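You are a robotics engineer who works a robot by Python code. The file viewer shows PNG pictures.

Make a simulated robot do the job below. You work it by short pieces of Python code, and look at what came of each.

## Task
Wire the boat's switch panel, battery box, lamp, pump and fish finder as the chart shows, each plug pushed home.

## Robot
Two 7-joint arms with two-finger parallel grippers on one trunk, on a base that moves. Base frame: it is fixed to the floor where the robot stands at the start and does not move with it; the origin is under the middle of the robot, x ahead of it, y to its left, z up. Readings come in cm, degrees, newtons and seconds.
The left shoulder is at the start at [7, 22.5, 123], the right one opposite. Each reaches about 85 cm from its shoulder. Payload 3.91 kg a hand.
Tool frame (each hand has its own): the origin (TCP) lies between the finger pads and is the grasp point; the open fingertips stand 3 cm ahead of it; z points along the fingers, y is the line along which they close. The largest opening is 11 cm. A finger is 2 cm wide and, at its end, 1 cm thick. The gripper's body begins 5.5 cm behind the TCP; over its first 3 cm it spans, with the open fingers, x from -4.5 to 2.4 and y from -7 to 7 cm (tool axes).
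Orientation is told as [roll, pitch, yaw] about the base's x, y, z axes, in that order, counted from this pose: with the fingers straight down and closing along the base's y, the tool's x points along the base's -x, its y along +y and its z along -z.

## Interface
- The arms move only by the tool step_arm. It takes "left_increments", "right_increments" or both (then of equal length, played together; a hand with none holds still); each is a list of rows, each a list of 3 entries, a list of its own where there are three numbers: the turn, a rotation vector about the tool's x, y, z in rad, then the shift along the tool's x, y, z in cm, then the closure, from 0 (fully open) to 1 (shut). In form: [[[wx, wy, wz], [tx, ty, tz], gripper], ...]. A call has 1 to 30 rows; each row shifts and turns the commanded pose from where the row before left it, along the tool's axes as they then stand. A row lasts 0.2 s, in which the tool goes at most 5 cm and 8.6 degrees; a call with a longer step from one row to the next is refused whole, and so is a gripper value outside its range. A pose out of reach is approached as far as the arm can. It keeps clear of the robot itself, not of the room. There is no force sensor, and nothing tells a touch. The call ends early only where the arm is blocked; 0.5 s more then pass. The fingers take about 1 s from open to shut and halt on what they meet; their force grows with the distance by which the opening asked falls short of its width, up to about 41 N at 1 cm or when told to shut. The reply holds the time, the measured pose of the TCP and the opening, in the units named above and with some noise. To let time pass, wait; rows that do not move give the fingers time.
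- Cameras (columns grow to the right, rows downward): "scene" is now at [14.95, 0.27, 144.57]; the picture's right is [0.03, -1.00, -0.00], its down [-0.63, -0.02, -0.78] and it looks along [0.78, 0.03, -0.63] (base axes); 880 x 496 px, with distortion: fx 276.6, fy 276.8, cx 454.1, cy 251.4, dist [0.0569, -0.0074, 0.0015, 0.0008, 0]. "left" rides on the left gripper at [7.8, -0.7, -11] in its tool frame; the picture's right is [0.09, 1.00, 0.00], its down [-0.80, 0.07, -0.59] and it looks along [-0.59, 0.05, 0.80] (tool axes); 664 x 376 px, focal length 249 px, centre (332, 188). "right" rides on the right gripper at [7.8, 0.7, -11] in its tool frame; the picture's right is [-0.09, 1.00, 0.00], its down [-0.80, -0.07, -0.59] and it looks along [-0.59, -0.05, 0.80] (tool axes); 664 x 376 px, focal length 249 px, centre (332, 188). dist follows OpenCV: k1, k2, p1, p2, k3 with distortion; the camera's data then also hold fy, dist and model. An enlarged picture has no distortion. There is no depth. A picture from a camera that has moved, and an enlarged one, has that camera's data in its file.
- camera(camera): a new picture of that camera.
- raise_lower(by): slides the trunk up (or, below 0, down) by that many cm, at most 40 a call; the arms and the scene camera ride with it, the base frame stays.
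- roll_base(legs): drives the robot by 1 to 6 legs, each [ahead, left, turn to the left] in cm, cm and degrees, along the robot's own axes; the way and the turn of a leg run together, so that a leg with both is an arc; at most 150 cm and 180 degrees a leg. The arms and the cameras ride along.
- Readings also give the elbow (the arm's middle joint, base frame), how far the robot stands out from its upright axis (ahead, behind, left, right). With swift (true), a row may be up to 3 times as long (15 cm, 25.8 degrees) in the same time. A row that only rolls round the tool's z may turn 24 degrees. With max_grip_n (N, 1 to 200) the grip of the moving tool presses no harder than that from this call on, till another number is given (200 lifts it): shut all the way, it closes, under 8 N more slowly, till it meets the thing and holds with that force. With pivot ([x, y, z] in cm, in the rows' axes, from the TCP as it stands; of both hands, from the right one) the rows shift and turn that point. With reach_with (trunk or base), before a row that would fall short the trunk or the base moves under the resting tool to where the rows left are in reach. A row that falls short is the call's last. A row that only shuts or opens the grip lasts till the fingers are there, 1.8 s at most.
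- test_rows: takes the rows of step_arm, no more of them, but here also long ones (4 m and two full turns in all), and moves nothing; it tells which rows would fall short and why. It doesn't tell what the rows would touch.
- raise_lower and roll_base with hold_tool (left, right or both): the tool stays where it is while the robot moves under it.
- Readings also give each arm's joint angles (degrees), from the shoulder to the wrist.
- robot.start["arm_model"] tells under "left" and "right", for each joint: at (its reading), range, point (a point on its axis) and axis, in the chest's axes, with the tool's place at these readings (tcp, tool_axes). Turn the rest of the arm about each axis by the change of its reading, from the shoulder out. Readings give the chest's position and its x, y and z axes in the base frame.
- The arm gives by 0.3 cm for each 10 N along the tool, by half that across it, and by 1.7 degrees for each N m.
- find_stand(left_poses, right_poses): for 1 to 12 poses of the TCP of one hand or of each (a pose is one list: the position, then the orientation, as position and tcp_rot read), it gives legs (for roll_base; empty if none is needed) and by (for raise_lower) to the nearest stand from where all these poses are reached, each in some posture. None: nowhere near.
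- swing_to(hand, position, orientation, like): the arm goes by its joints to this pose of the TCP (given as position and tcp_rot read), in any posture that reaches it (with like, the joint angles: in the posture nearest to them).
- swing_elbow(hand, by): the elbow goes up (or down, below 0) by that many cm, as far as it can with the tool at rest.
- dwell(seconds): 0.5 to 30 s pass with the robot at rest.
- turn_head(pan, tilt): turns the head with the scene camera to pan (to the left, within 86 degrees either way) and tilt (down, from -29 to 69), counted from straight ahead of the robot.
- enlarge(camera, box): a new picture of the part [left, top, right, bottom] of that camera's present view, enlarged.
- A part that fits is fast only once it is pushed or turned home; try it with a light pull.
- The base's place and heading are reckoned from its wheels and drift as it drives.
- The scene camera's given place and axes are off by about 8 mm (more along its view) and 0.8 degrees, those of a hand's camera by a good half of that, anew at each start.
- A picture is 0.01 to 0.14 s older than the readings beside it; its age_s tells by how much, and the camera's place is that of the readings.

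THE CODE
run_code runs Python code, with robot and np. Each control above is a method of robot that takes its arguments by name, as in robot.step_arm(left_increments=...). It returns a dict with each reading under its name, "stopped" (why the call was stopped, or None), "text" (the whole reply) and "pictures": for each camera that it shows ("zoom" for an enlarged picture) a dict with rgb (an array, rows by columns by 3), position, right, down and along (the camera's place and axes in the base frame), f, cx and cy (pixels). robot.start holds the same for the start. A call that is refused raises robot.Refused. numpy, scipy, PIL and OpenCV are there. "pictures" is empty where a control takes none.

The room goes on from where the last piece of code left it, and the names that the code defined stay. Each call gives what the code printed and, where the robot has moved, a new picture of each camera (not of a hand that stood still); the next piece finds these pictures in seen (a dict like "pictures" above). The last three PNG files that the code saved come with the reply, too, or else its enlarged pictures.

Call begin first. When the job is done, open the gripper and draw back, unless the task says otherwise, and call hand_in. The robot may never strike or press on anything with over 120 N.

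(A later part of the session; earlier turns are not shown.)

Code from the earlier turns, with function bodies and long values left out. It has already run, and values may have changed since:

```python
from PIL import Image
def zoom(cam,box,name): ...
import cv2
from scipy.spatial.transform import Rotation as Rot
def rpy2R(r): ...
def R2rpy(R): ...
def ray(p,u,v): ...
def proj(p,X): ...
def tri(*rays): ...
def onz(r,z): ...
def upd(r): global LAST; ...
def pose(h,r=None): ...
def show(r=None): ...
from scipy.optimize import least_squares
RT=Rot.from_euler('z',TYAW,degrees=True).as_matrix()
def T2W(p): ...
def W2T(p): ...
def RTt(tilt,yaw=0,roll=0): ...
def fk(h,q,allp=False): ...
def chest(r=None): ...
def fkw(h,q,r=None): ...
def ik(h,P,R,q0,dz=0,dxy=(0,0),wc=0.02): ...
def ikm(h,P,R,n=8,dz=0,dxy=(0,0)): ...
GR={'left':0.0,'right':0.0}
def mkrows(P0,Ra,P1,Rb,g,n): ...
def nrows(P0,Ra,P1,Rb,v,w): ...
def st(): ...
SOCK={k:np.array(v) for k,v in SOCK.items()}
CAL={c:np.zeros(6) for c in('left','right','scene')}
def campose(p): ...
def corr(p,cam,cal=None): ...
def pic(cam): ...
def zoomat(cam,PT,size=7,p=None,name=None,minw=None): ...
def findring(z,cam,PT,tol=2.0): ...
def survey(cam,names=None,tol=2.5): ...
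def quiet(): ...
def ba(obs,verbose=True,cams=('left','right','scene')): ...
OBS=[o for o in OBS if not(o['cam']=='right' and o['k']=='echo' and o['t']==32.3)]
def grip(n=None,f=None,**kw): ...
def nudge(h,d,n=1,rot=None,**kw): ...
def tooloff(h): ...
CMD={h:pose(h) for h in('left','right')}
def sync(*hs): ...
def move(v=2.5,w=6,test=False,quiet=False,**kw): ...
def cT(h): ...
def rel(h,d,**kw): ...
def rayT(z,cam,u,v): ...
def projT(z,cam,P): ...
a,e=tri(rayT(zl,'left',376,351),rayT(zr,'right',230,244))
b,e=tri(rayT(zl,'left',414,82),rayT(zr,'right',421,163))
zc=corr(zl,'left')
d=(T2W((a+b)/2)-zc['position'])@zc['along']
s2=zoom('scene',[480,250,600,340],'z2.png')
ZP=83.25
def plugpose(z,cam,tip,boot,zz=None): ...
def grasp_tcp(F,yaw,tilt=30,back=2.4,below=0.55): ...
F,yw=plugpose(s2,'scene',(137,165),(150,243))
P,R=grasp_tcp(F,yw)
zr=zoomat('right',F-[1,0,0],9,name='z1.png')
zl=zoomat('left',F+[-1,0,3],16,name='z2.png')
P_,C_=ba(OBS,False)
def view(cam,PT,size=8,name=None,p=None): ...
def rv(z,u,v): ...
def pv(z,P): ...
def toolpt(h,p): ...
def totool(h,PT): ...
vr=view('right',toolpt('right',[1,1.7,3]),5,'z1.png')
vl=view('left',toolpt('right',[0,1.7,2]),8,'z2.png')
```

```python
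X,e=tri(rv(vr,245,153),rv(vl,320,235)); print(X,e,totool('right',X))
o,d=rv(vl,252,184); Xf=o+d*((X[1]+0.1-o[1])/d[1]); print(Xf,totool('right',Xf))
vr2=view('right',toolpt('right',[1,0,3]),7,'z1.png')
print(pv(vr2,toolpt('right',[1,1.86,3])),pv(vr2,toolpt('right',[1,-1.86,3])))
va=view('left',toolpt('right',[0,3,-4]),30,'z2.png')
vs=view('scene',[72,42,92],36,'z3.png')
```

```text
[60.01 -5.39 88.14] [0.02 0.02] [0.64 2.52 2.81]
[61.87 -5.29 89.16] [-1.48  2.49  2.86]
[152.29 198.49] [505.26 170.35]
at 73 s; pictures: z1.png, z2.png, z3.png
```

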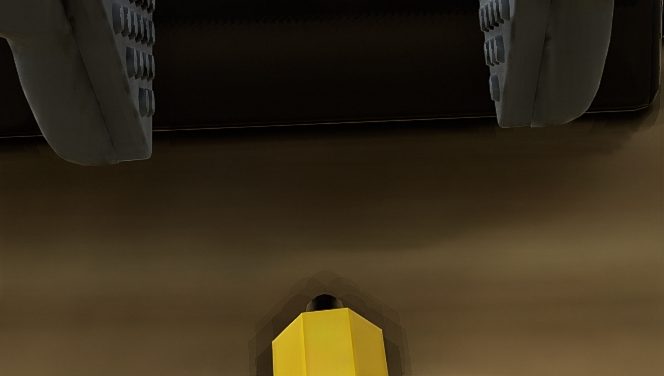

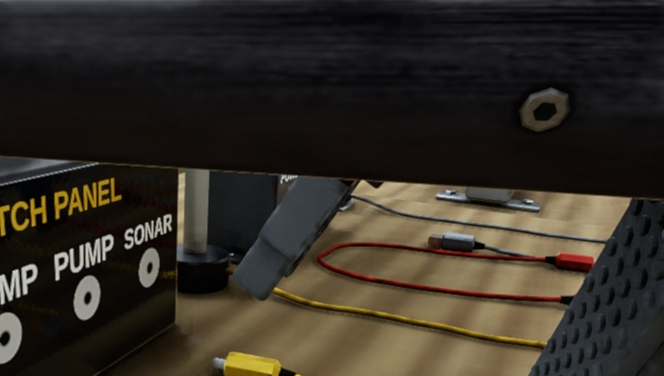

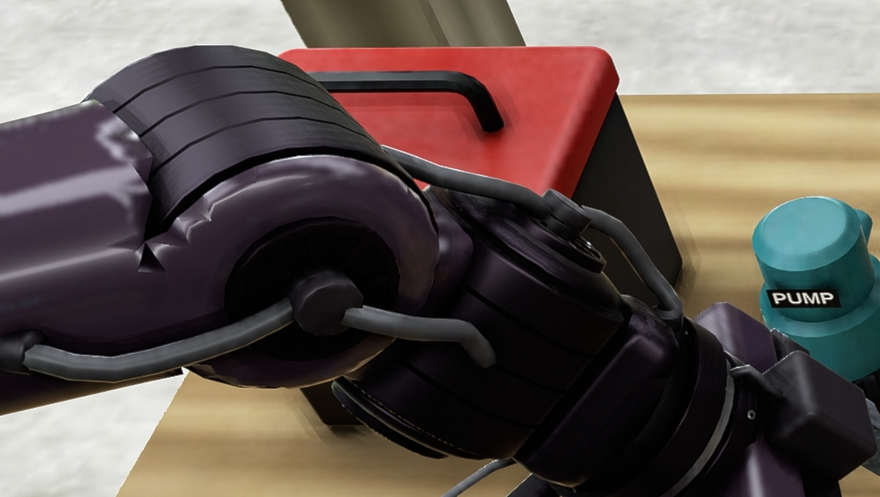

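```python
ZP=83.15
CC={'right':np.array([0.64,0.05,2.81]),'left':np.array([0.64,0,2.81])}
def grasp_tcp(h,F,yaw,tilt=30,back=2.4,below=0.5):
    a=np.array([np.cos(np.radians(yaw)),np.sin(np.radians(yaw)),0]); C=np.array(F)-back*a-np.array([0,0,below])
    R=RTt(tilt,yaw); return C-RT.T@R@CC[h],R
def fromtb(a,b):
    a=np.array(a);b=np.array(b);ax=(a-b)/np.linalg.norm(a-b); F=(a+b)/2+ax*1.5; yaw=np.degrees(np.arctan2(ax[1],ax[0])); print('F',F,'yaw',round(yaw,1),'pitch',round(np.degrees(np.arcsin(ax[2])),1),'len',round(np.linalg.norm(a-b),2)); return F,yaw
F,yw=fromtb([63.66,-7.4,83.12],[58.78,-7.9,83.15])
P,R=grasp_tcp('right',F,yw); print(P)
move(right=(P+[0,0,1.5],R),v=1.5); move(right=(P+[0,0,.15],R),v=0.6); st()
vr=view('right',F-[1,0,0],8,'z1.png'); vl=view('left',F+[-1,0,0.5],8,'z2.png')
```

```text
F [62.71 -7.5  83.13] yaw 5.9 pitch -0.4 len 4.91
[59.48 -7.88 85.38]
left T [52.18 16.14 95.03] rpy [  0.  -30.  -70.4] gap 11.03 q [  92.   54. -111.  100.  -43.   10.   67.] elb [ 26.  45. 128.]
right T [59.45 -7.79 85.38] rpy [ -0.2 -29.6   6. ] gap 3.52 q [  73.   25. -102.   80.  -45.  -33.  129.] elb [ 34. -33. 119.]
chest [13.27, -9.61, 128.0] base [12.59, -9.69, 9.0] t 75.5
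at 75 s; pictures: scene, right, z1.png, z2.png
```

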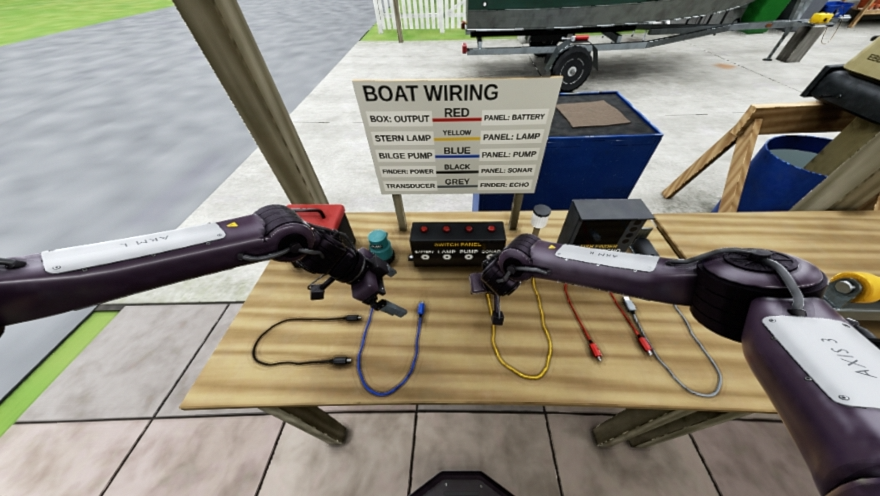

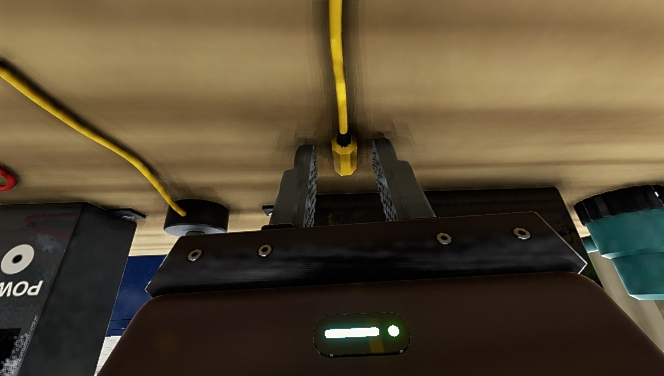

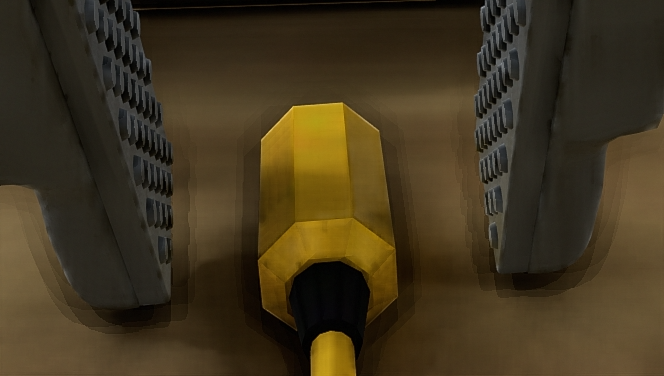

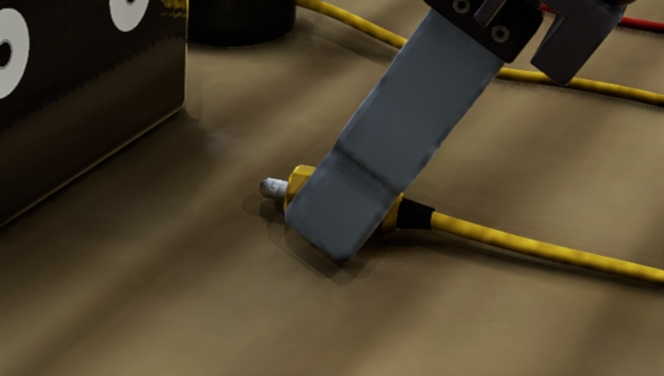

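```python
rel('right',[0,0,-0.08])
grip(right=0.82); grip(right=1.0)
rel('right',[0,0,1],v=0.6); rel('right',[-1,0,3.3],v=1.5); st()
Fh=toolpt('right',[0,0,0])+np.array([3.2,.3,-2.25])
vr=view('right',Fh-[1,0,0],8,'z1.png'); vl=view('left',Fh+[-1,0,0.5],8,'z2.png')
```

```text
gap 11.03 1.93
gap 11.03 1.38
left T [52.12 16.21 94.89] rpy [ -0.1 -30.  -70.4] gap 11.03 q [  92.   54. -111.  100.  -43.   10.   67.] elb [ 26.  45. 128.]
right T [58.31 -7.71 89.67] rpy [ -0.4 -30.    6.1] gap 1.38 q [ 76.  28. -99.  87. -52. -35. 134.] elb [ 34. -35. 121.]
chest [13.15, -9.71, 128.23] base [12.59, -9.69, 9.0] t 80.1
at 80 s; pictures: scene, right, z1.png, z2.png
```

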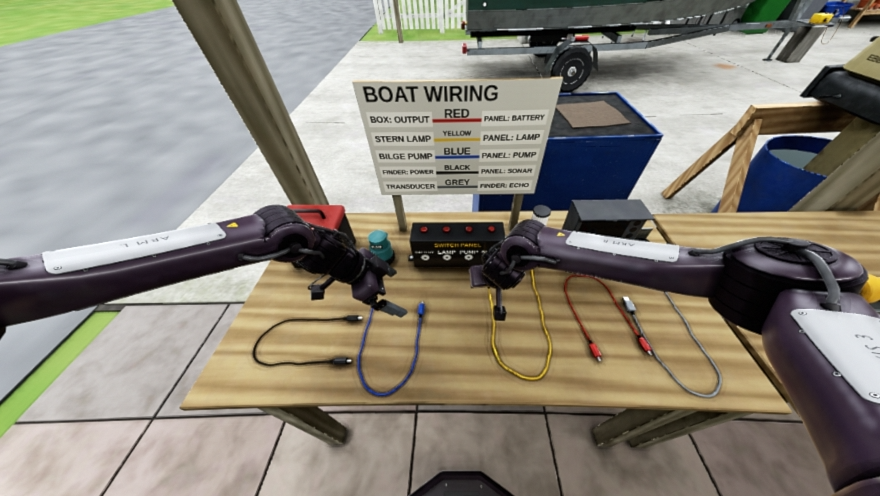

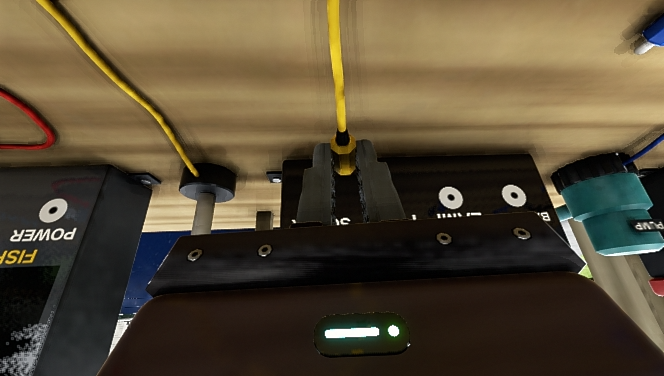

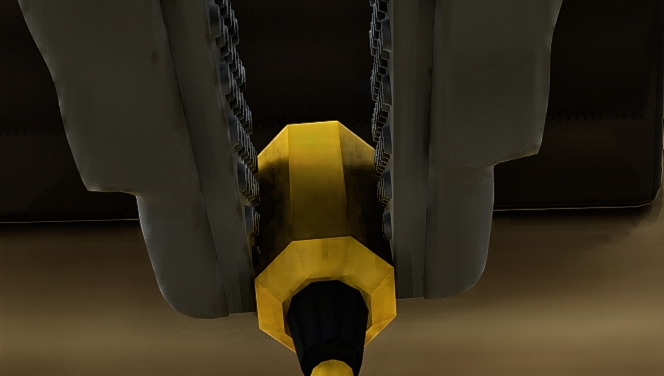

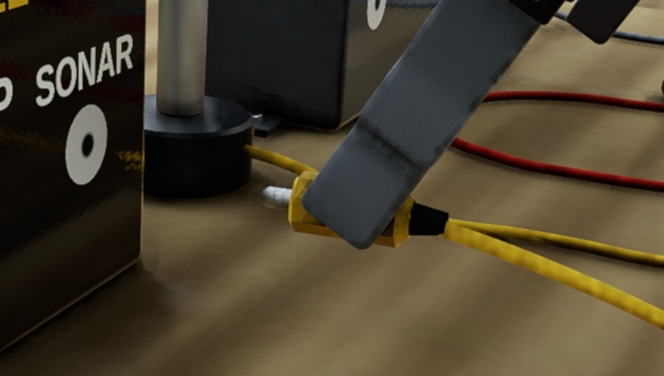

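```python
INH={}
INH['right']=np.array([0,0,0.])
a=np.array([np.cos(np.radians(6)),np.sin(np.radians(6)),0])
INH['right']=CC['right']+ (RT.T@RTt(30,0)).T@np.array([2.4,0,0.45])
print(INH)
def tcp_for(h,F,R): return np.array(F,float)-RT.T@R@INH[h]
move(left=([58,21,93],RTt(35,-75)))
R=RTt(30,0); move(right=(tcp_for('right',SOCK['lamp']-[5,0,0],R),R),v=2); move(right=(tcp_for('right',SOCK['lamp']-[2.5,0,0],R),R),v=1); st()
def look(h,k,size=8,off=(-2.5,0,0)):
    o='left' if h=='right' else 'right'
    c=SOCK[k]+np.array(off); va=view(h,c,size,'z1.png'); vb=view(o,c,size,'z2.png'); return va,vb
va,vb=look('right','lamp')
print(pv(va,SOCK['lamp']),pv(vb,SOCK['lamp']))
```

```text
{'right': array([-1.66,  0.05,  3.62])}
OFF right [-0.    0.32 -0.16] 0.20007552261800013
left T [58.   21.   92.78] rpy [ -0.1 -35.  -74.9] gap 11.03 q [  89.   50. -112.   80.  -40.   27.   53.] elb [ 28.  44. 126.]
right T [63.17  3.89 89.55] rpy [ -0.1 -29.9   0.2] gap 1.38 q [ 75.   2. -94.  57. -57. -34. 137.] elb [ 36. -22. 119.]
chest [13.21, -9.57, 127.33] base [12.59, -9.69, 9.0] t 84.4
[322.7   97.19] [227.73 167.  ]
at 84 s; pictures: scene, right, left, z1.png, z2.png
```

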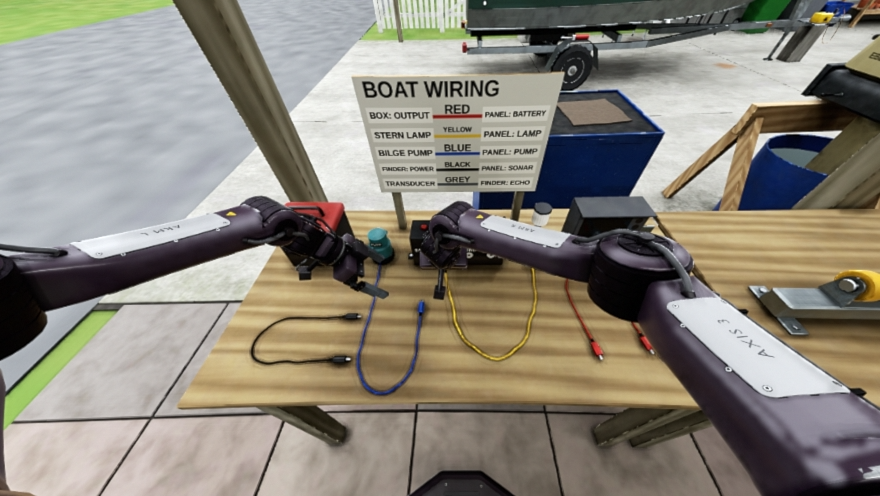

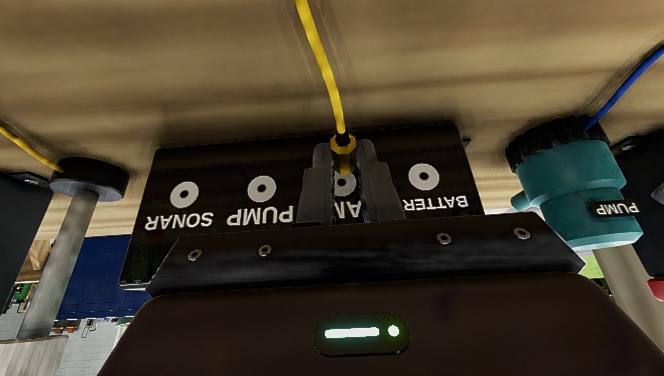

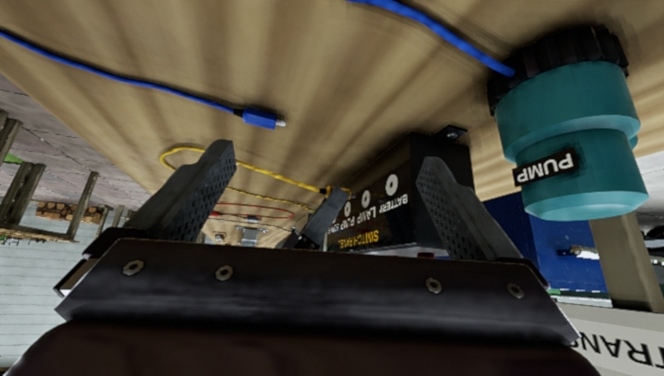

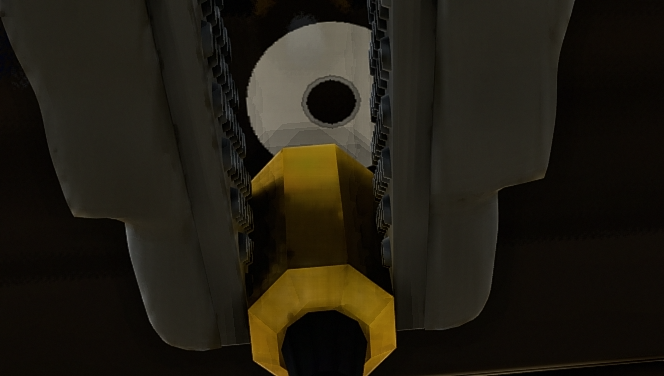

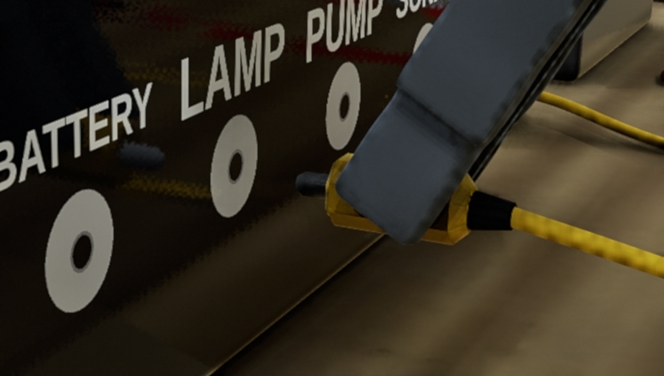

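```python
MP=dict(tip=[.95,0,0],boot=[-3.95,0,0],fl=[0,.31,.75],fr=[0,-.31,.75],rl=[-2.7,.31,.75],rr=[-2.7,-.31,.75])
def anchor(z,k,uv):
    o,d=ray(z,*uv); X=T2W(SOCK[k]); q=dict(z); q['position']=o+((X-o)-d*((X-o)@d)); return q
def plugR(x): return Rot.from_euler('xyz',[x[5],-x[4],x[3]],degrees=True).as_matrix()
def fitplug(obs,F0,yaw0=0,M=None):
    M=M or MP
    def f(x):
        R=plugR(x); return np.r_[np.concatenate([pv(z,x[:3]+R@np.array(M[n]))-np.array(uv) for z,d in obs for n,uv in d.items()]),x[5]*0.5]
    s=least_squares(f,np.r_[F0,yaw0,0,0]); print('res',s.fun.round(0)); return s.x
from PIL import ImageDraw
def overlay(z,x,name,k=None):
    im=Image.fromarray(z['rgb']).copy(); D=ImageDraw.Draw(im); R=plugR(x)
    def ring(xx,r,n=8,ph=22.5): return [tuple(pv(z,x[:3]+R@np.array([xx,r*np.cos(np.radians(ph+360/n*i)),r*np.sin(np.radians(ph+360/n*i))]))) for i in range(n+1)]
    for xx,r,n in((0,.81,8),(-2.7,.81,8),(.7,.27,16),(-3.95,.27,16)): D.line(ring(xx,r,n),fill=(0,255,255))
    D.line([tuple(pv(z,x[:3]+R@np.array([t,0,0]))) for t in(-4,.95)],fill=(255,0,255))
    if k: 
        t=(SOCK[k][0]-x[0])/R[0,0]; u,v=pv(z,x[:3]+R[:,0]*t); D.ellipse([u-2,v-2,u+2,v+2],fill=(0,255,0))
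    im.save(name)
def assess(k,va,sa,pa,vb,sb,pb):
    A=anchor(va,k,sa); B=anchor(vb,k,sb)
    x=fitplug([(A,pa),(B,pb)],SOCK[k]-[2,0,0]); tip=x[:3]+plugR(x)[:,0]*.95
    print('F-sock',x[:3]-SOCK[k],'tip-sock',tip-SOCK[k],'yaw,pitch,roll',x[3:].round(1)); overlay(A,x,'z1.png',k); overlay(B,x,'z2.png',k); return x,tip-SOCK[k]
x,e=assess('lamp',va,(331,101),dict(fl=(285,147),fr=(335,144),rl=(288,268),rr=(348,264)),vb,(235,166),dict(tip=(297,183),boot=(515,217)))
```

```text
res [-2.  0.  1. -0. -1. -0.  1. -1.  3.  1. -2.  1.  0.]
F-sock [-2.69  0.32 -0.06] tip-sock [-1.74  0.33 -0.06] yaw,pitch,roll [0.6 0.  0.9]
at 84 s; pictures: z1.png, z2.png
```

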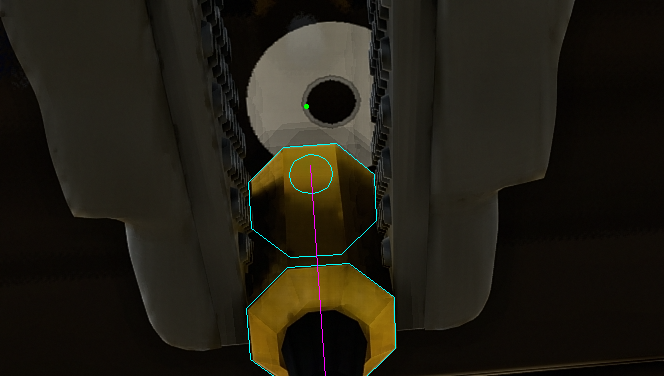

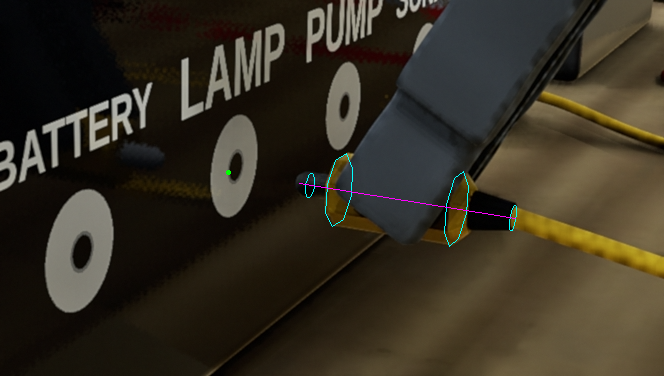

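```python
rel('right',[1.4,-0.33,0.06],v=0.5); st()
va,vb=look('right','lamp',off=(-1.5,0,0))
```

```text
left T [58.01 21.   92.75] rpy [ -0.1 -35.  -74.9] gap 11.03 q [  89.   50. -112.   80.  -40.   27.   53.] elb [ 28.  44. 127.]
right T [64.62  3.49 89.56] rpy [ -0.1 -29.9   0.2] gap 1.38 q [ 76.   0. -95.  53. -56. -31. 135.] elb [ 36. -21. 120.]
chest [13.21, -9.49, 127.65] base [12.59, -9.69, 9.0] t 85.5
at 85 s; pictures: scene, right, z1.png, z2.png
```

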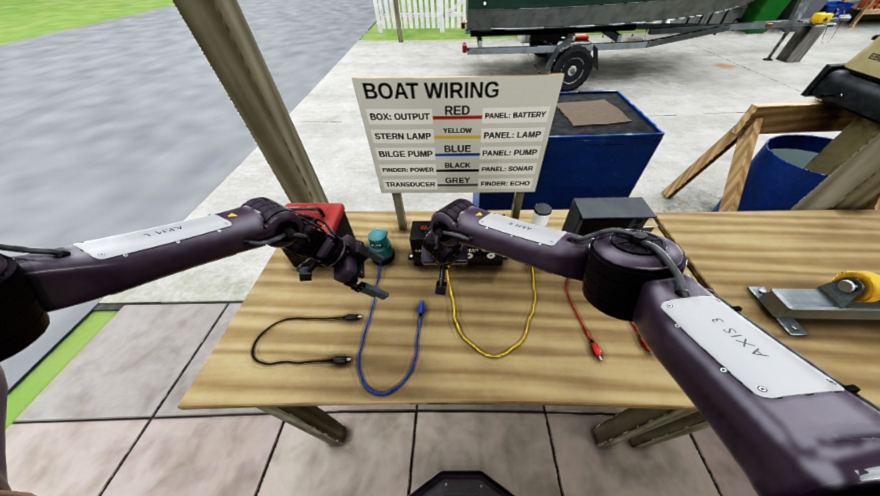

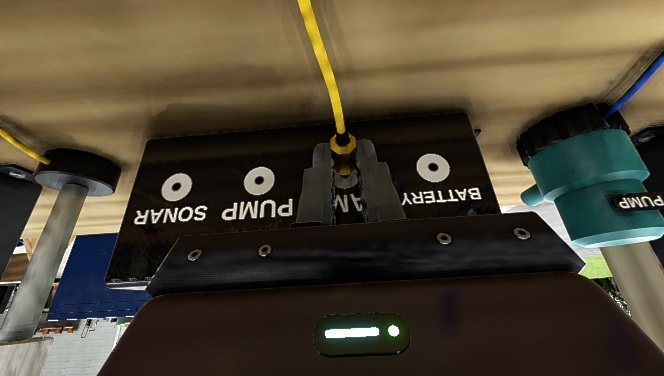

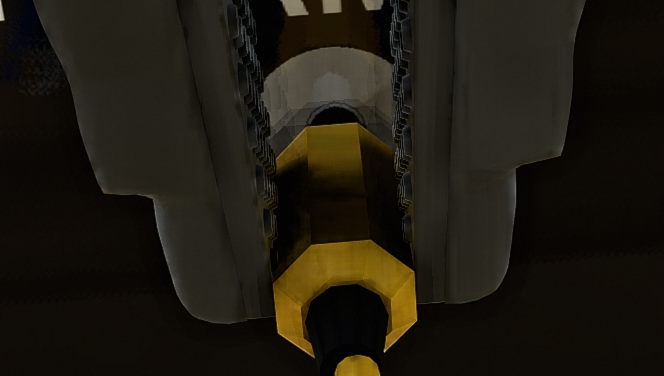

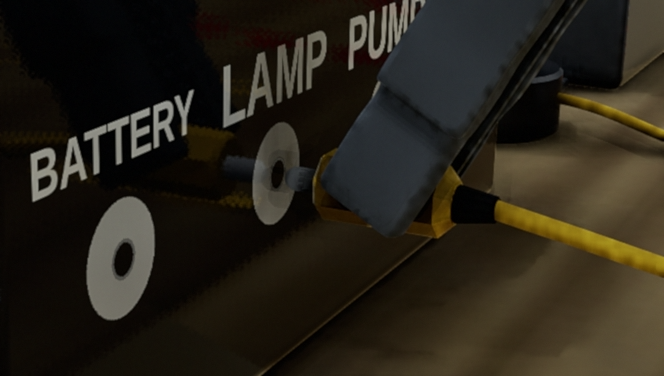

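```python
x,e=assess('lamp',va,(335,129),dict(fl=(307,127),fr=(358,124),rl=(311,244),rr=(370,240)),vb,(277,174),dict(tip=(287,177),boot=(497,209)))
def push(h,d,step=0.2):
    r=rel(h,[d,0,0],v=step,quiet=True); P,R=pose(h); print('lag',W2T(P)-cT(h),'rot',np.degrees(Rot.from_matrix(RT.T@R@CMD[h][1].T@RT).as_rotvec()).round(1),'gap',r[h+'_finger_gap'])
push('right',0.8)
va,vb=look('right','lamp',off=(-1.5,0,0))
```

```text
res [-0. -0. -0. -1. -0. -1.  1. -1.  2.  2. -0.  3.  0.]
F-sock [-1.27  0.02 -0.05] tip-sock [-0.32  0.04 -0.05] yaw,pitch,roll [ 0.7 -0.1  0.6]
lag [-0.23  0.27 -0.23] rot [-0.   0.2  0.2] gap 1.38
at 87 s; pictures: scene, right, z1.png, z2.png
```

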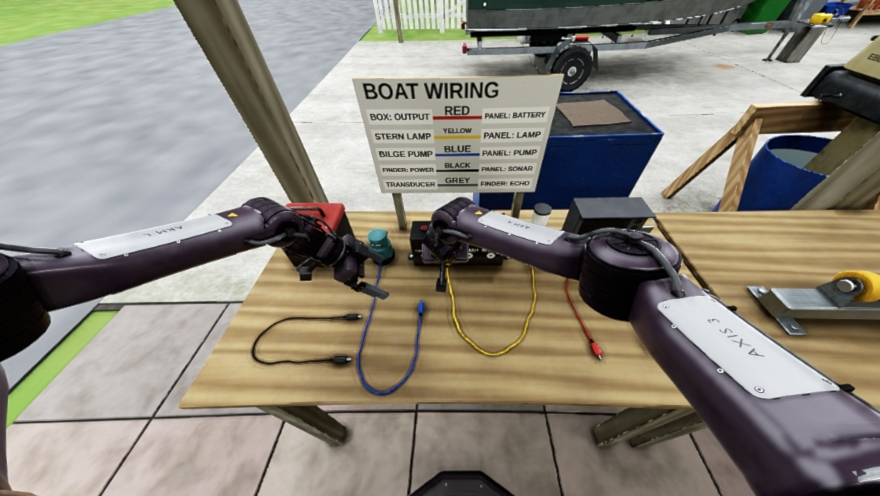

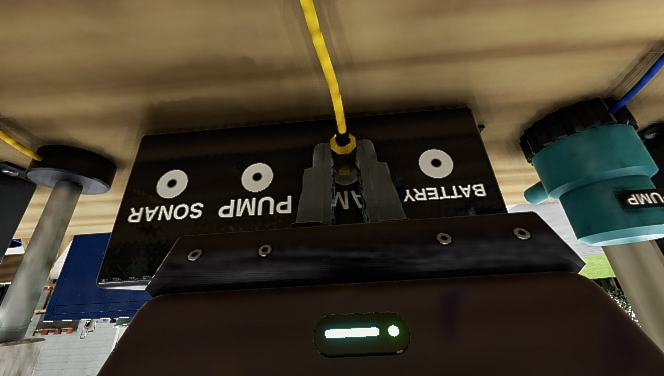

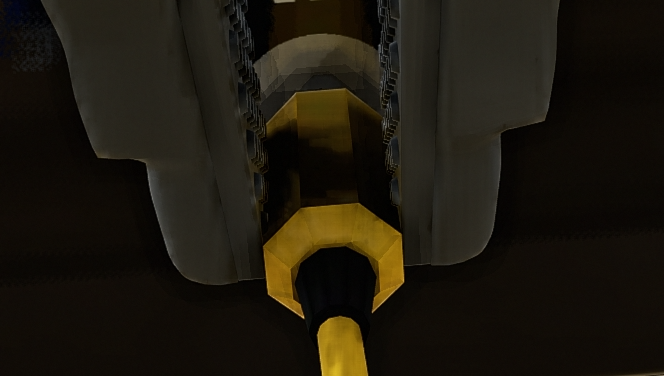

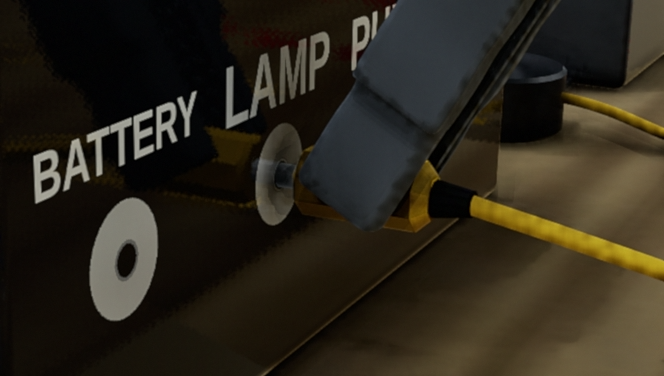

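```python
push('right',0.7)
v1=view('left',SOCK['lamp']-[1.5,0,0],8,'z1.png')
push('right',0.2)
v2=view('left',SOCK['lamp']-[1.5,0,0],8,'z2.png'); v3=view('right',SOCK['lamp']-[1.5,0,0],8,'z3.png')
```

```text
lag [-0.35  0.27 -0.22] rot [-0.1  0.3  0.3] gap 1.38
lag [-0.5   0.27 -0.21] rot [-0.1  0.5  0.3] gap 1.38
at 89 s; pictures: scene, right, z1.png, z2.png, z3.png
```

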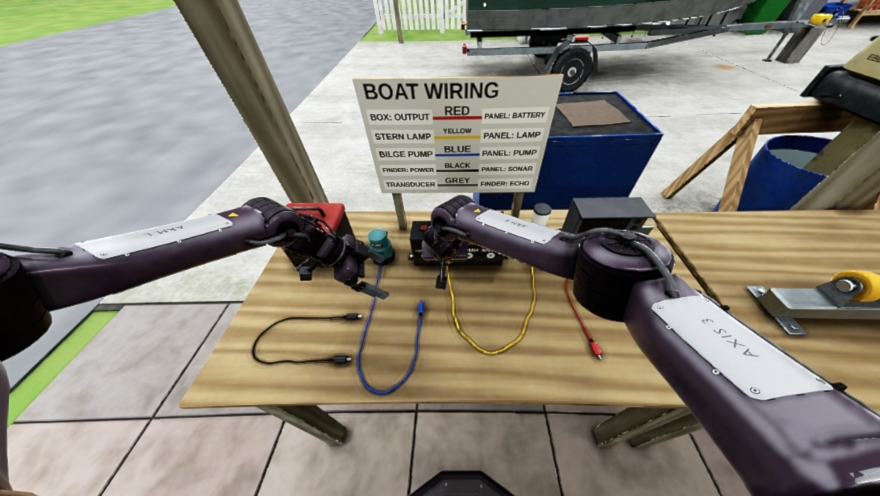

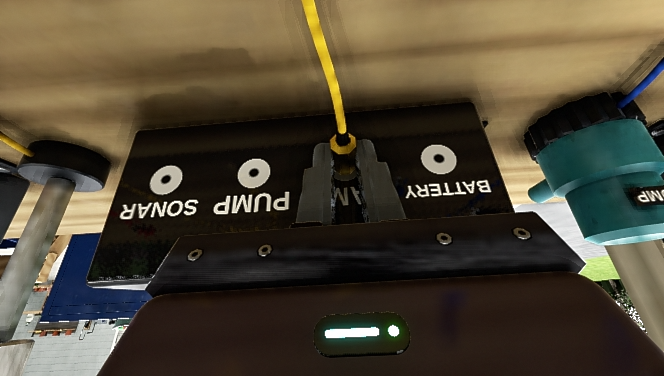

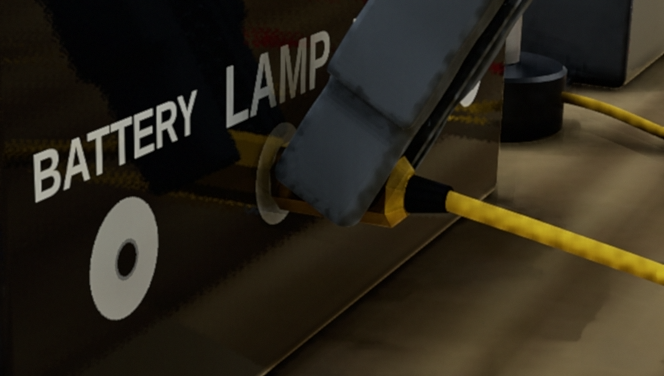

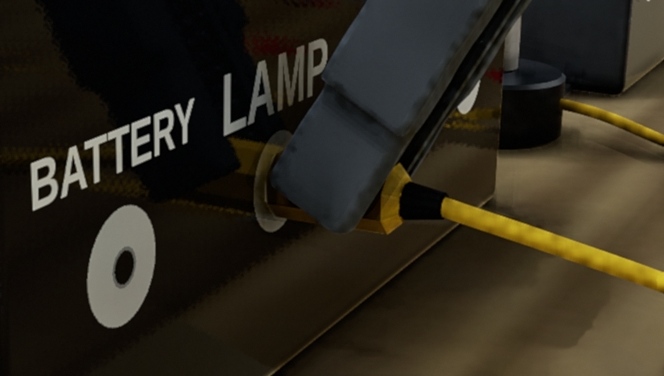

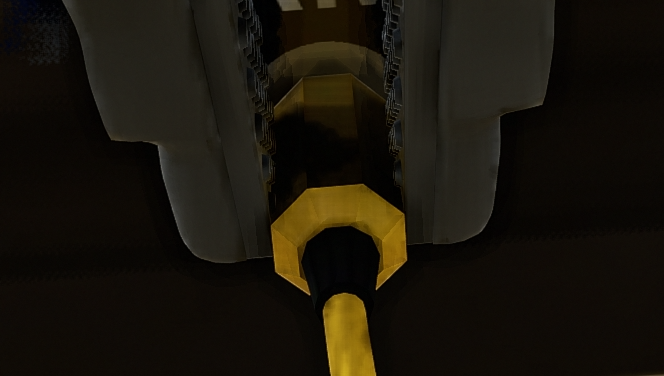

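```python
def fixedbox(cam,PT,w=111):
    p=pic(cam); u,v=proj(corr(p,cam),T2W(PT)); h=w*376/664
    l=int(np.clip(u-w/2,0,664-w)); t=int(np.clip(v-h/2,0,376-h)); return [l,t,l+w,t+int(round(h))]
def snap(cam,box): return robot.enlarge(camera=cam,box=box)['pictures']['zoom']['rgb'][::-1,::-1].copy()
def track(a,b,c,r=22,s=45):
    u,v=int(c[0]),int(c[1]); T=a[v-r:v+r,u-r:u+r]; l=max(0,u-r-s); t=max(0,v-r-s)
    m=cv2.matchTemplate(b[t:v+r+s,l:u+r+s],T,cv2.TM_CCOEFF_NORMED); j,i=np.unravel_index(m.argmax(),m.shape)
    def sub(a,b,c): return 0.5*(a-c)/(a-2*b+c)
    di=sub(*m[j,i-1:i+2]) if 0<i<m.shape[1]-1 else 0; dj=sub(*m[j-1:j+2,i]) if 0<j<m.shape[0]-1 else 0
    return np.array([l+i+di-(u-r),t+j+dj-(v-r)])
def seat(h,k,steps,refpt,bootx=-3.6):
    o='left' if h=='right' else 'right'; box=fixedbox(o,SOCK[k]-[1.5,0,0])
    z=robot.enlarge(camera=o,box=box)['pictures']['zoom']; a=z['rgb'][::-1,::-1].copy(); zc=corr(z,o)
    fl=lambda P: np.array([664,376])-proj(zc,T2W(P))
    cb=fl(SOCK[k]+[bootx,0,0]); cr=fl(refpt); ax=fl(SOCK[k]+[bootx+1,0,0])-cb
    for d in steps:
        push(h,d); b=snap(o,box); dd=track(a,b,cb)-track(a,b,cr)
        print('  step',d,'plug moved in by mm',round(10*dd@ax/(ax@ax),2))
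    Image.fromarray(b).save('z1.png')
seat('right','lamp',[0.2,-0.4,-0.2,-0.15,0.6,-0.4],SOCK['bat'])
```

```text
lag [-0.64  0.25 -0.14] rot [-0.2  0.9  0.3] gap 1.38
  step 0.2 plug moved in by mm -0.02
lag [-0.25  0.26 -0.15] rot [-0.2  0.7  0.2] gap 1.38
  step -0.4 plug moved in by mm 0.14
lag [-0.05  0.26 -0.15] rot [-0.3  0.5  0.4] gap 1.38
  step -0.2 plug moved in by mm 0.14
lag [ 0.09  0.27 -0.17] rot [-0.2  0.3  0.2] gap 1.38
  step -0.15 plug moved in by mm 0.15
lag [-0.5   0.27 -0.15] rot [-0.4  0.6  0.2] gap 1.38
  step 0.6 plug moved in by mm -0.03
lag [-0.1   0.26 -0.16] rot [-0.4  0.4  0.2] gap 1.38
  step -0.4 plug moved in by mm 0.19
at 93 s; pictures: scene, z1.png
```

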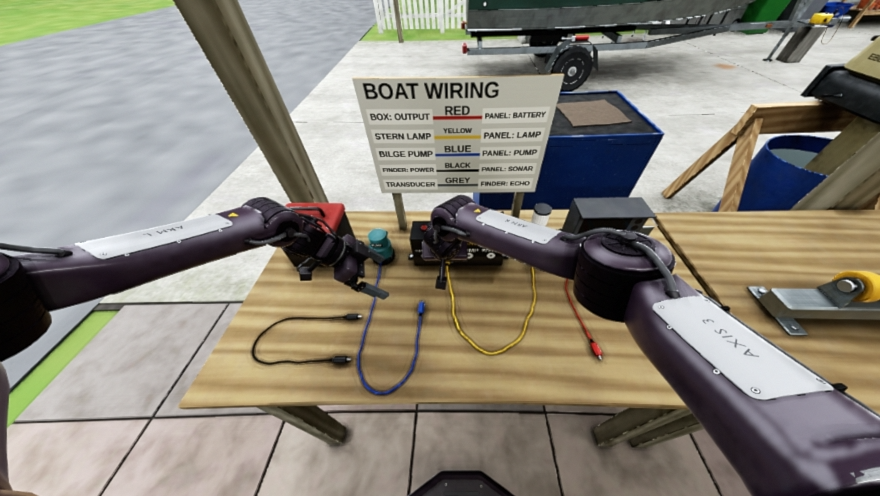

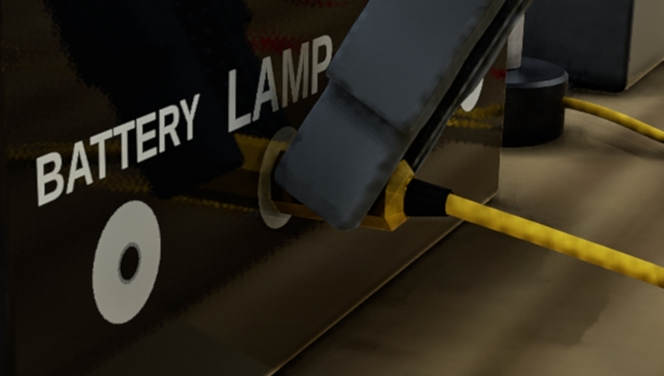

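```python
def release(h,g=0.72,up=7):
    grip(**{h:g}); rel(h,[-1.0,0,2.2],v=1); rel(h,[-3,0,up-2.2],v=2)
release('right'); st()
v=view('left',SOCK['lamp']-[1.5,0,0],8,'z1.png'); v=view('right',SOCK['lamp']-[1.5,0,0],8,'z2.png')
```

```text
gap 11.03 3.04
OFF right [ 0.18  0.16 -0.26] 0.374407628801163
left T [58.15 21.16 92.87] rpy [ -0.1 -35.  -74.9] gap 11.03 q [  88.   49. -112.   79.  -39.   27.   53.] elb [ 28.  44. 127.]
right T [62.01  3.24 96.68] rpy [ -0.5 -30.    0.4] gap 3.04 q [ 80.   5. -89.  66. -69. -35. 144.] elb [ 37. -23. 122.]
chest [13.2, -9.6, 127.85] base [12.59, -9.69, 9.0] t 95.5
at 96 s; pictures: scene, right, z1.png, z2.png
```

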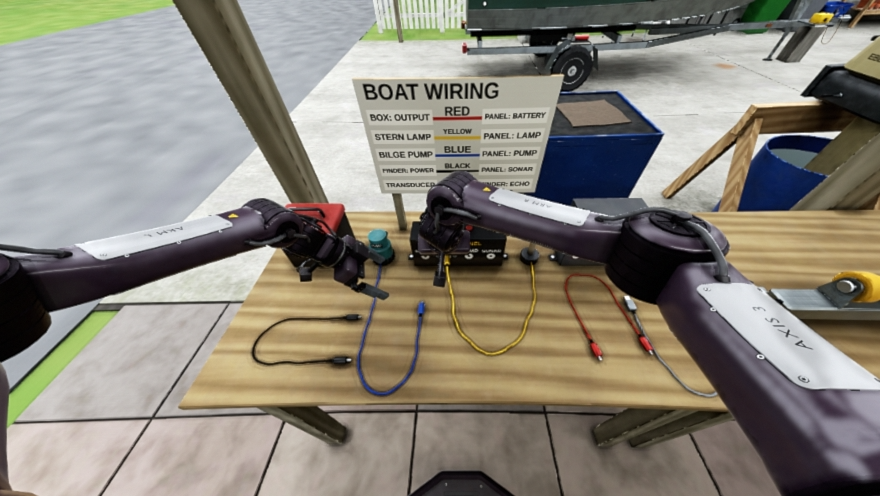

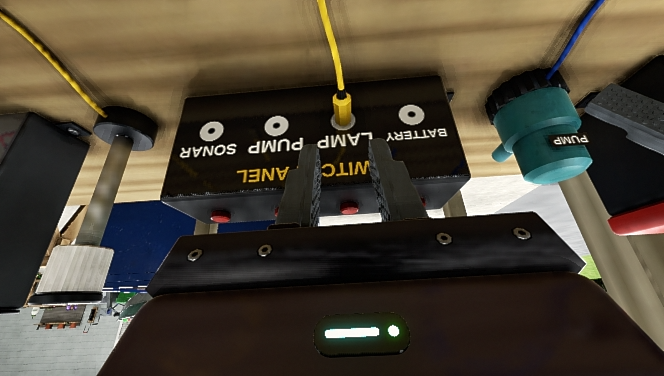

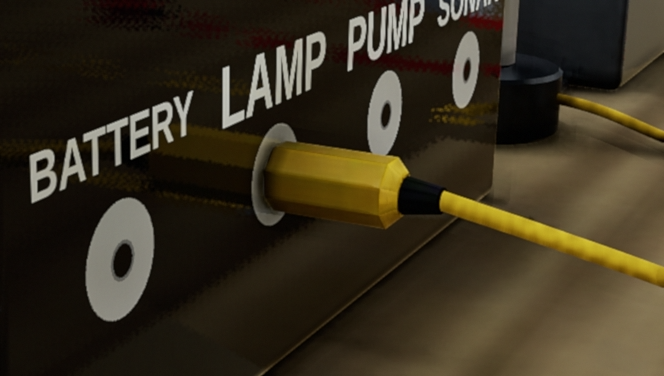

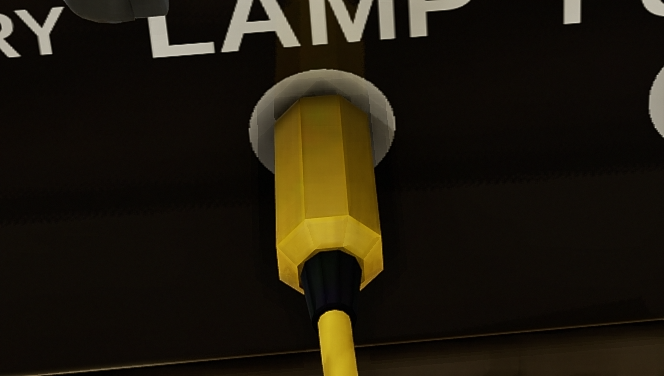

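```python
CMD['right']=(CMD['right'][0]+RT@np.array([0,.2,-.17]),CMD['right'][1])
GR['right']=0.0
move(right=([55,-14,96],RTt(35,60)),v=2.5); move(right=([54,-13,93],RTt(35,80)))
F,yw=fromtb([56.19,10.4,83.15],[51.3,10.54,83.15])
P,R=grasp_tcp('left',F,yw)
GR['left']=0.68
move(left=([54,15,95],RTt(30,-20))); move(left=(P+[0,0,4],R)); st()
vl=view('left',F+[-1,0,1.5],11,'z1.png'); vr=view('right',F+[-1.5,0,2],11,'z2.png')
```

```text
F [55.24 10.43 83.15] yaw -1.6 pitch 0.0 len 4.89
left T [52.18 10.6  89.33] rpy [ -0.4 -29.9  -1.5] gap 3.53 q [  75.   37. -100.  102.  -55.  -41.  143.] elb [ 31.  38. 121.]
right T [ 54.11 -13.06  92.88] rpy [  0.1 -34.8  80. ] gap 10.98 q [  82.   48. -102.   89.  -44.   16.   54.] elb [ 28. -44. 125.]
chest [13.2, -9.82, 128.12] base [12.59, -9.69, 9.0] t 104.0
at 104 s; pictures: scene, right, left, z1.png, z2.png
```

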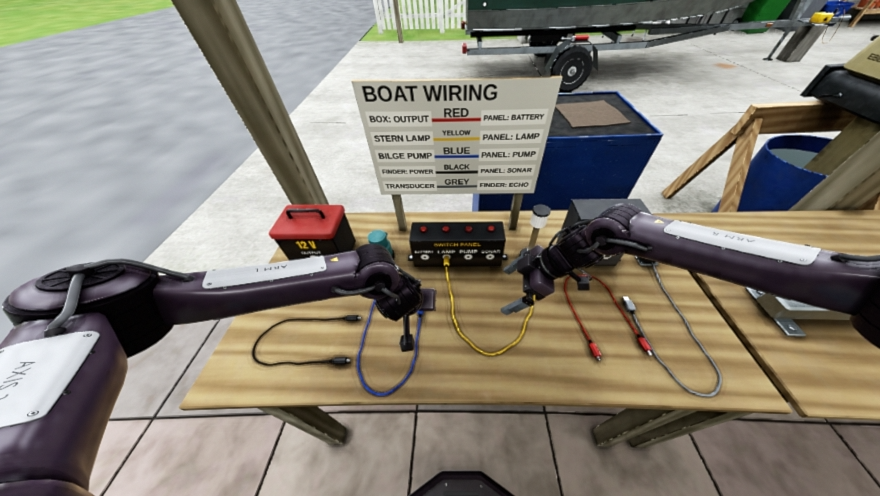

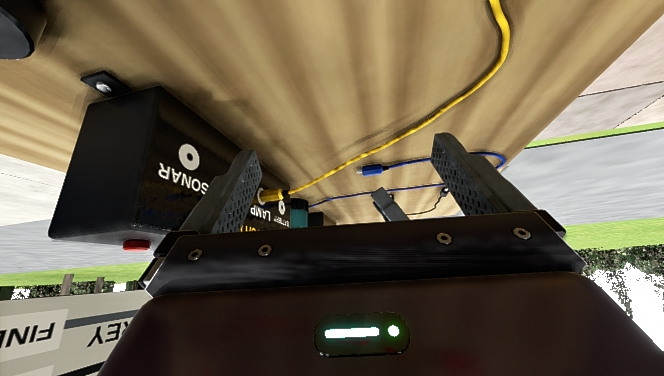

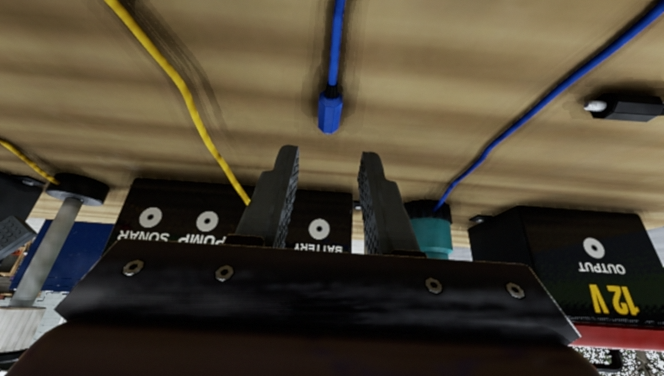

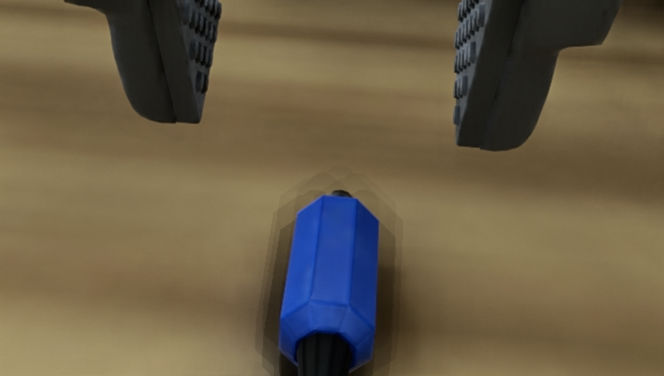

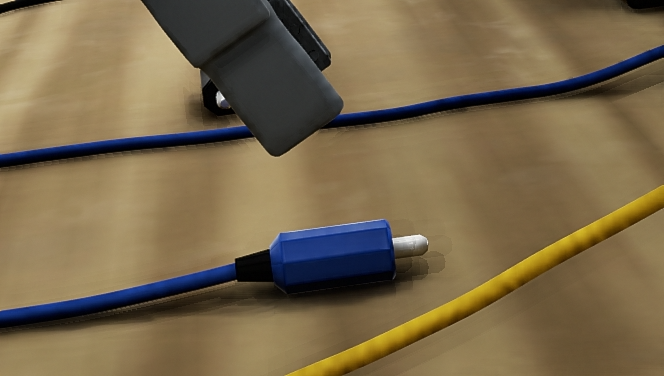

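```python
x=fitplug([(vl,dict(fl=(324,195),fr=(357,198),rl=(309,301),rr=(349,305))),(vr,dict(tip=(429,244),boot=(236,269)))],F); print(x)
X,e=tri(rv(vl,500,151),rv(vr,275,157)); print(X,e,totool('left',X))
for uv in((200,124),(458,146)):
    o,d=rv(vl,*uv); Pq,Rq=CMD['left']; ot=totool('left',o); dt=Rq.T@RT@d; print(ot+dt*(totool('left',X)[2]-ot[2])/dt[2])
print(W2T(pose('left')[0])-cT('left'))
```

```text
res [-1. -2.  1. -1. -1. -2. -0. -0. -3.  3. -1.  4.  1.]
[55.04 10.26 83.18 -1.93  0.15  2.3 ]
[52.41  8.09 86.84] [0.02 0.02] [ 0.87 -2.42  2.47]
[0.9  1.83 2.47]
[ 0.87 -1.83  2.47]
[ 0.19  0.08 -0.07]
at 104 s; pictures: none, as the robot has not moved
```

```python
CC['left']=np.array([0.87,0,2.5])
F,yw=np.array([55.02,10.26,83.2]),-1.9
P,R=grasp_tcp('left',F,yw); print(P-cT('left'))
move(left=(P+[0,0,1.2],R),v=1.5); move(left=(P+[0,0,.05],R),v=0.6); st()
vl=view('left',F-[1,0,0],8,'z1.png'); vr=view('right',F+[-1,0,0.5],8,'z2.png')
```

```text
[ 0.13 -0.16 -4.1 ]
left T [52.21 10.27 85.34] rpy [ -0.3 -29.9  -2.1] gap 3.53 q [  71.   35. -103.   97.  -47.  -42.  137.] elb [ 31.  38. 119.]
right T [ 54.12 -13.07  92.87] rpy [  0.1 -34.8  80. ] gap 10.98 q [  82.   48. -102.   89.  -44.   16.   54.] elb [ 28. -44. 125.]
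chest [13.21, -9.83, 128.12] base [12.59, -9.69, 9.0] t 105.7
at 106 s; pictures: scene, left, z1.png, z2.png
```

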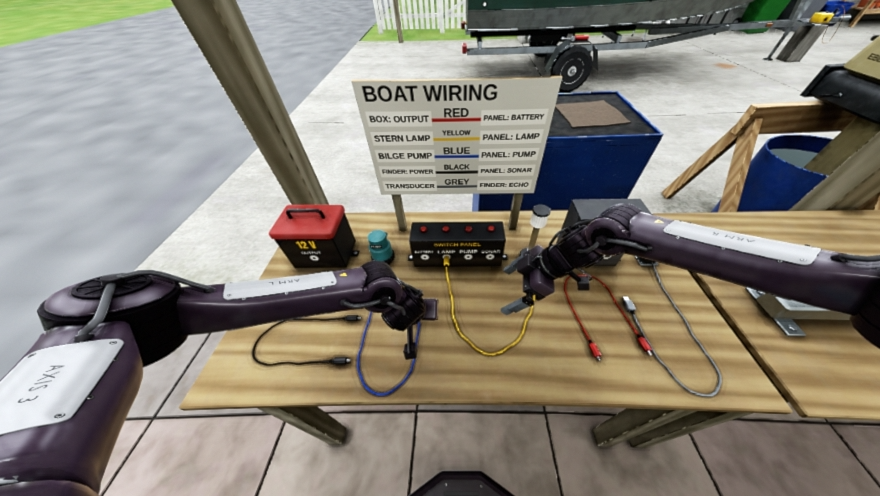

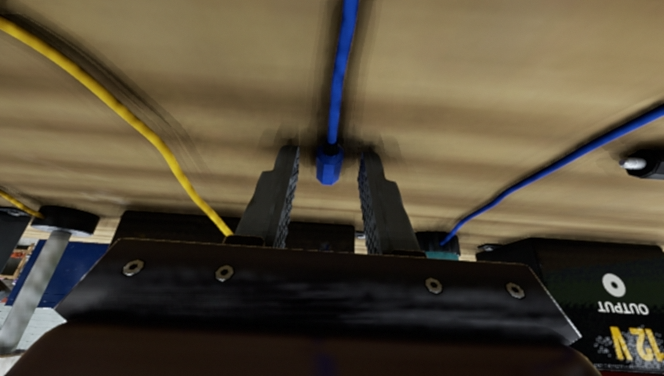

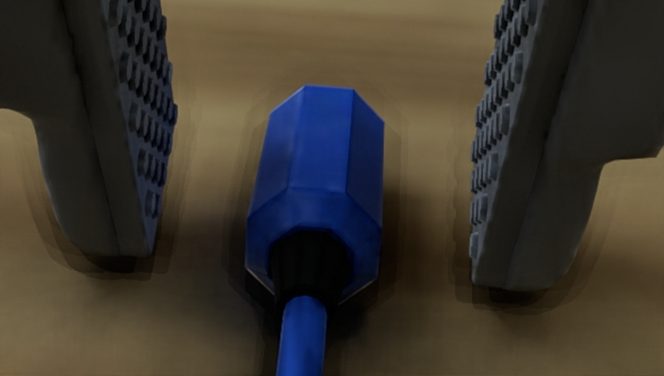

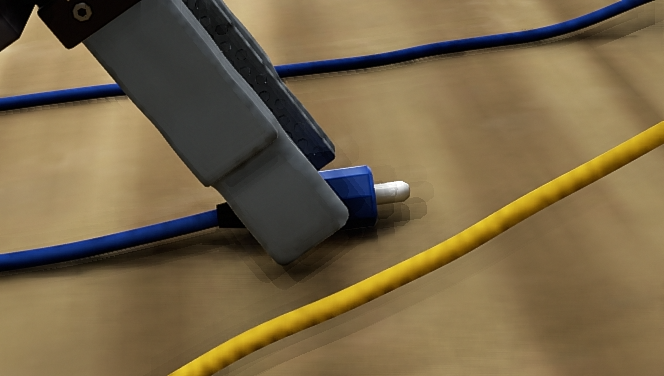

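```python
rel('left',[0,0,-0.05])
grip(left=0.82); grip(left=1.0)
INH['left']=CC['left']+(RT.T@RTt(30,0)).T@np.array([2.4,0,0.45])
rel('left',[0,0,1],v=0.6); rel('left',[0,0,6],v=1.5)
move(right=([58,-20,93],RTt(35,75)))
R=RTt(30,0); k='pump'
move(left=(tcp_for('left',SOCK[k]+[-8,0,2.5],R),R),v=2); move(left=(tcp_for('left',SOCK[k]-[2.5,0,0],R),R),v=1); st()
va,vb=look('left',k); print(pv(va,SOCK[k]),pv(vb,SOCK[k]))
```

```text
gap 2.02 10.98
gap 1.34 10.98
left T [63.55 -2.99 89.55] rpy [ -0.2 -29.7  -0.2] gap 1.34 q [ 75.   3. -94.  58. -57. -34. 135.] elb [ 36.  22. 119.]
right T [ 58.16 -20.06  93.14] rpy [ -0.  -34.7  75. ] gap 10.98 q [  83.   50. -102.   80.  -46.   22.   50.] elb [ 28. -44. 124.]
chest [13.27, -10.03, 127.52] base [12.59, -9.69, 9.0] t 116.3
[341.91 100.6 ] [430.7  168.24]
at 116 s; pictures: scene, right, left, z1.png, z2.png
```

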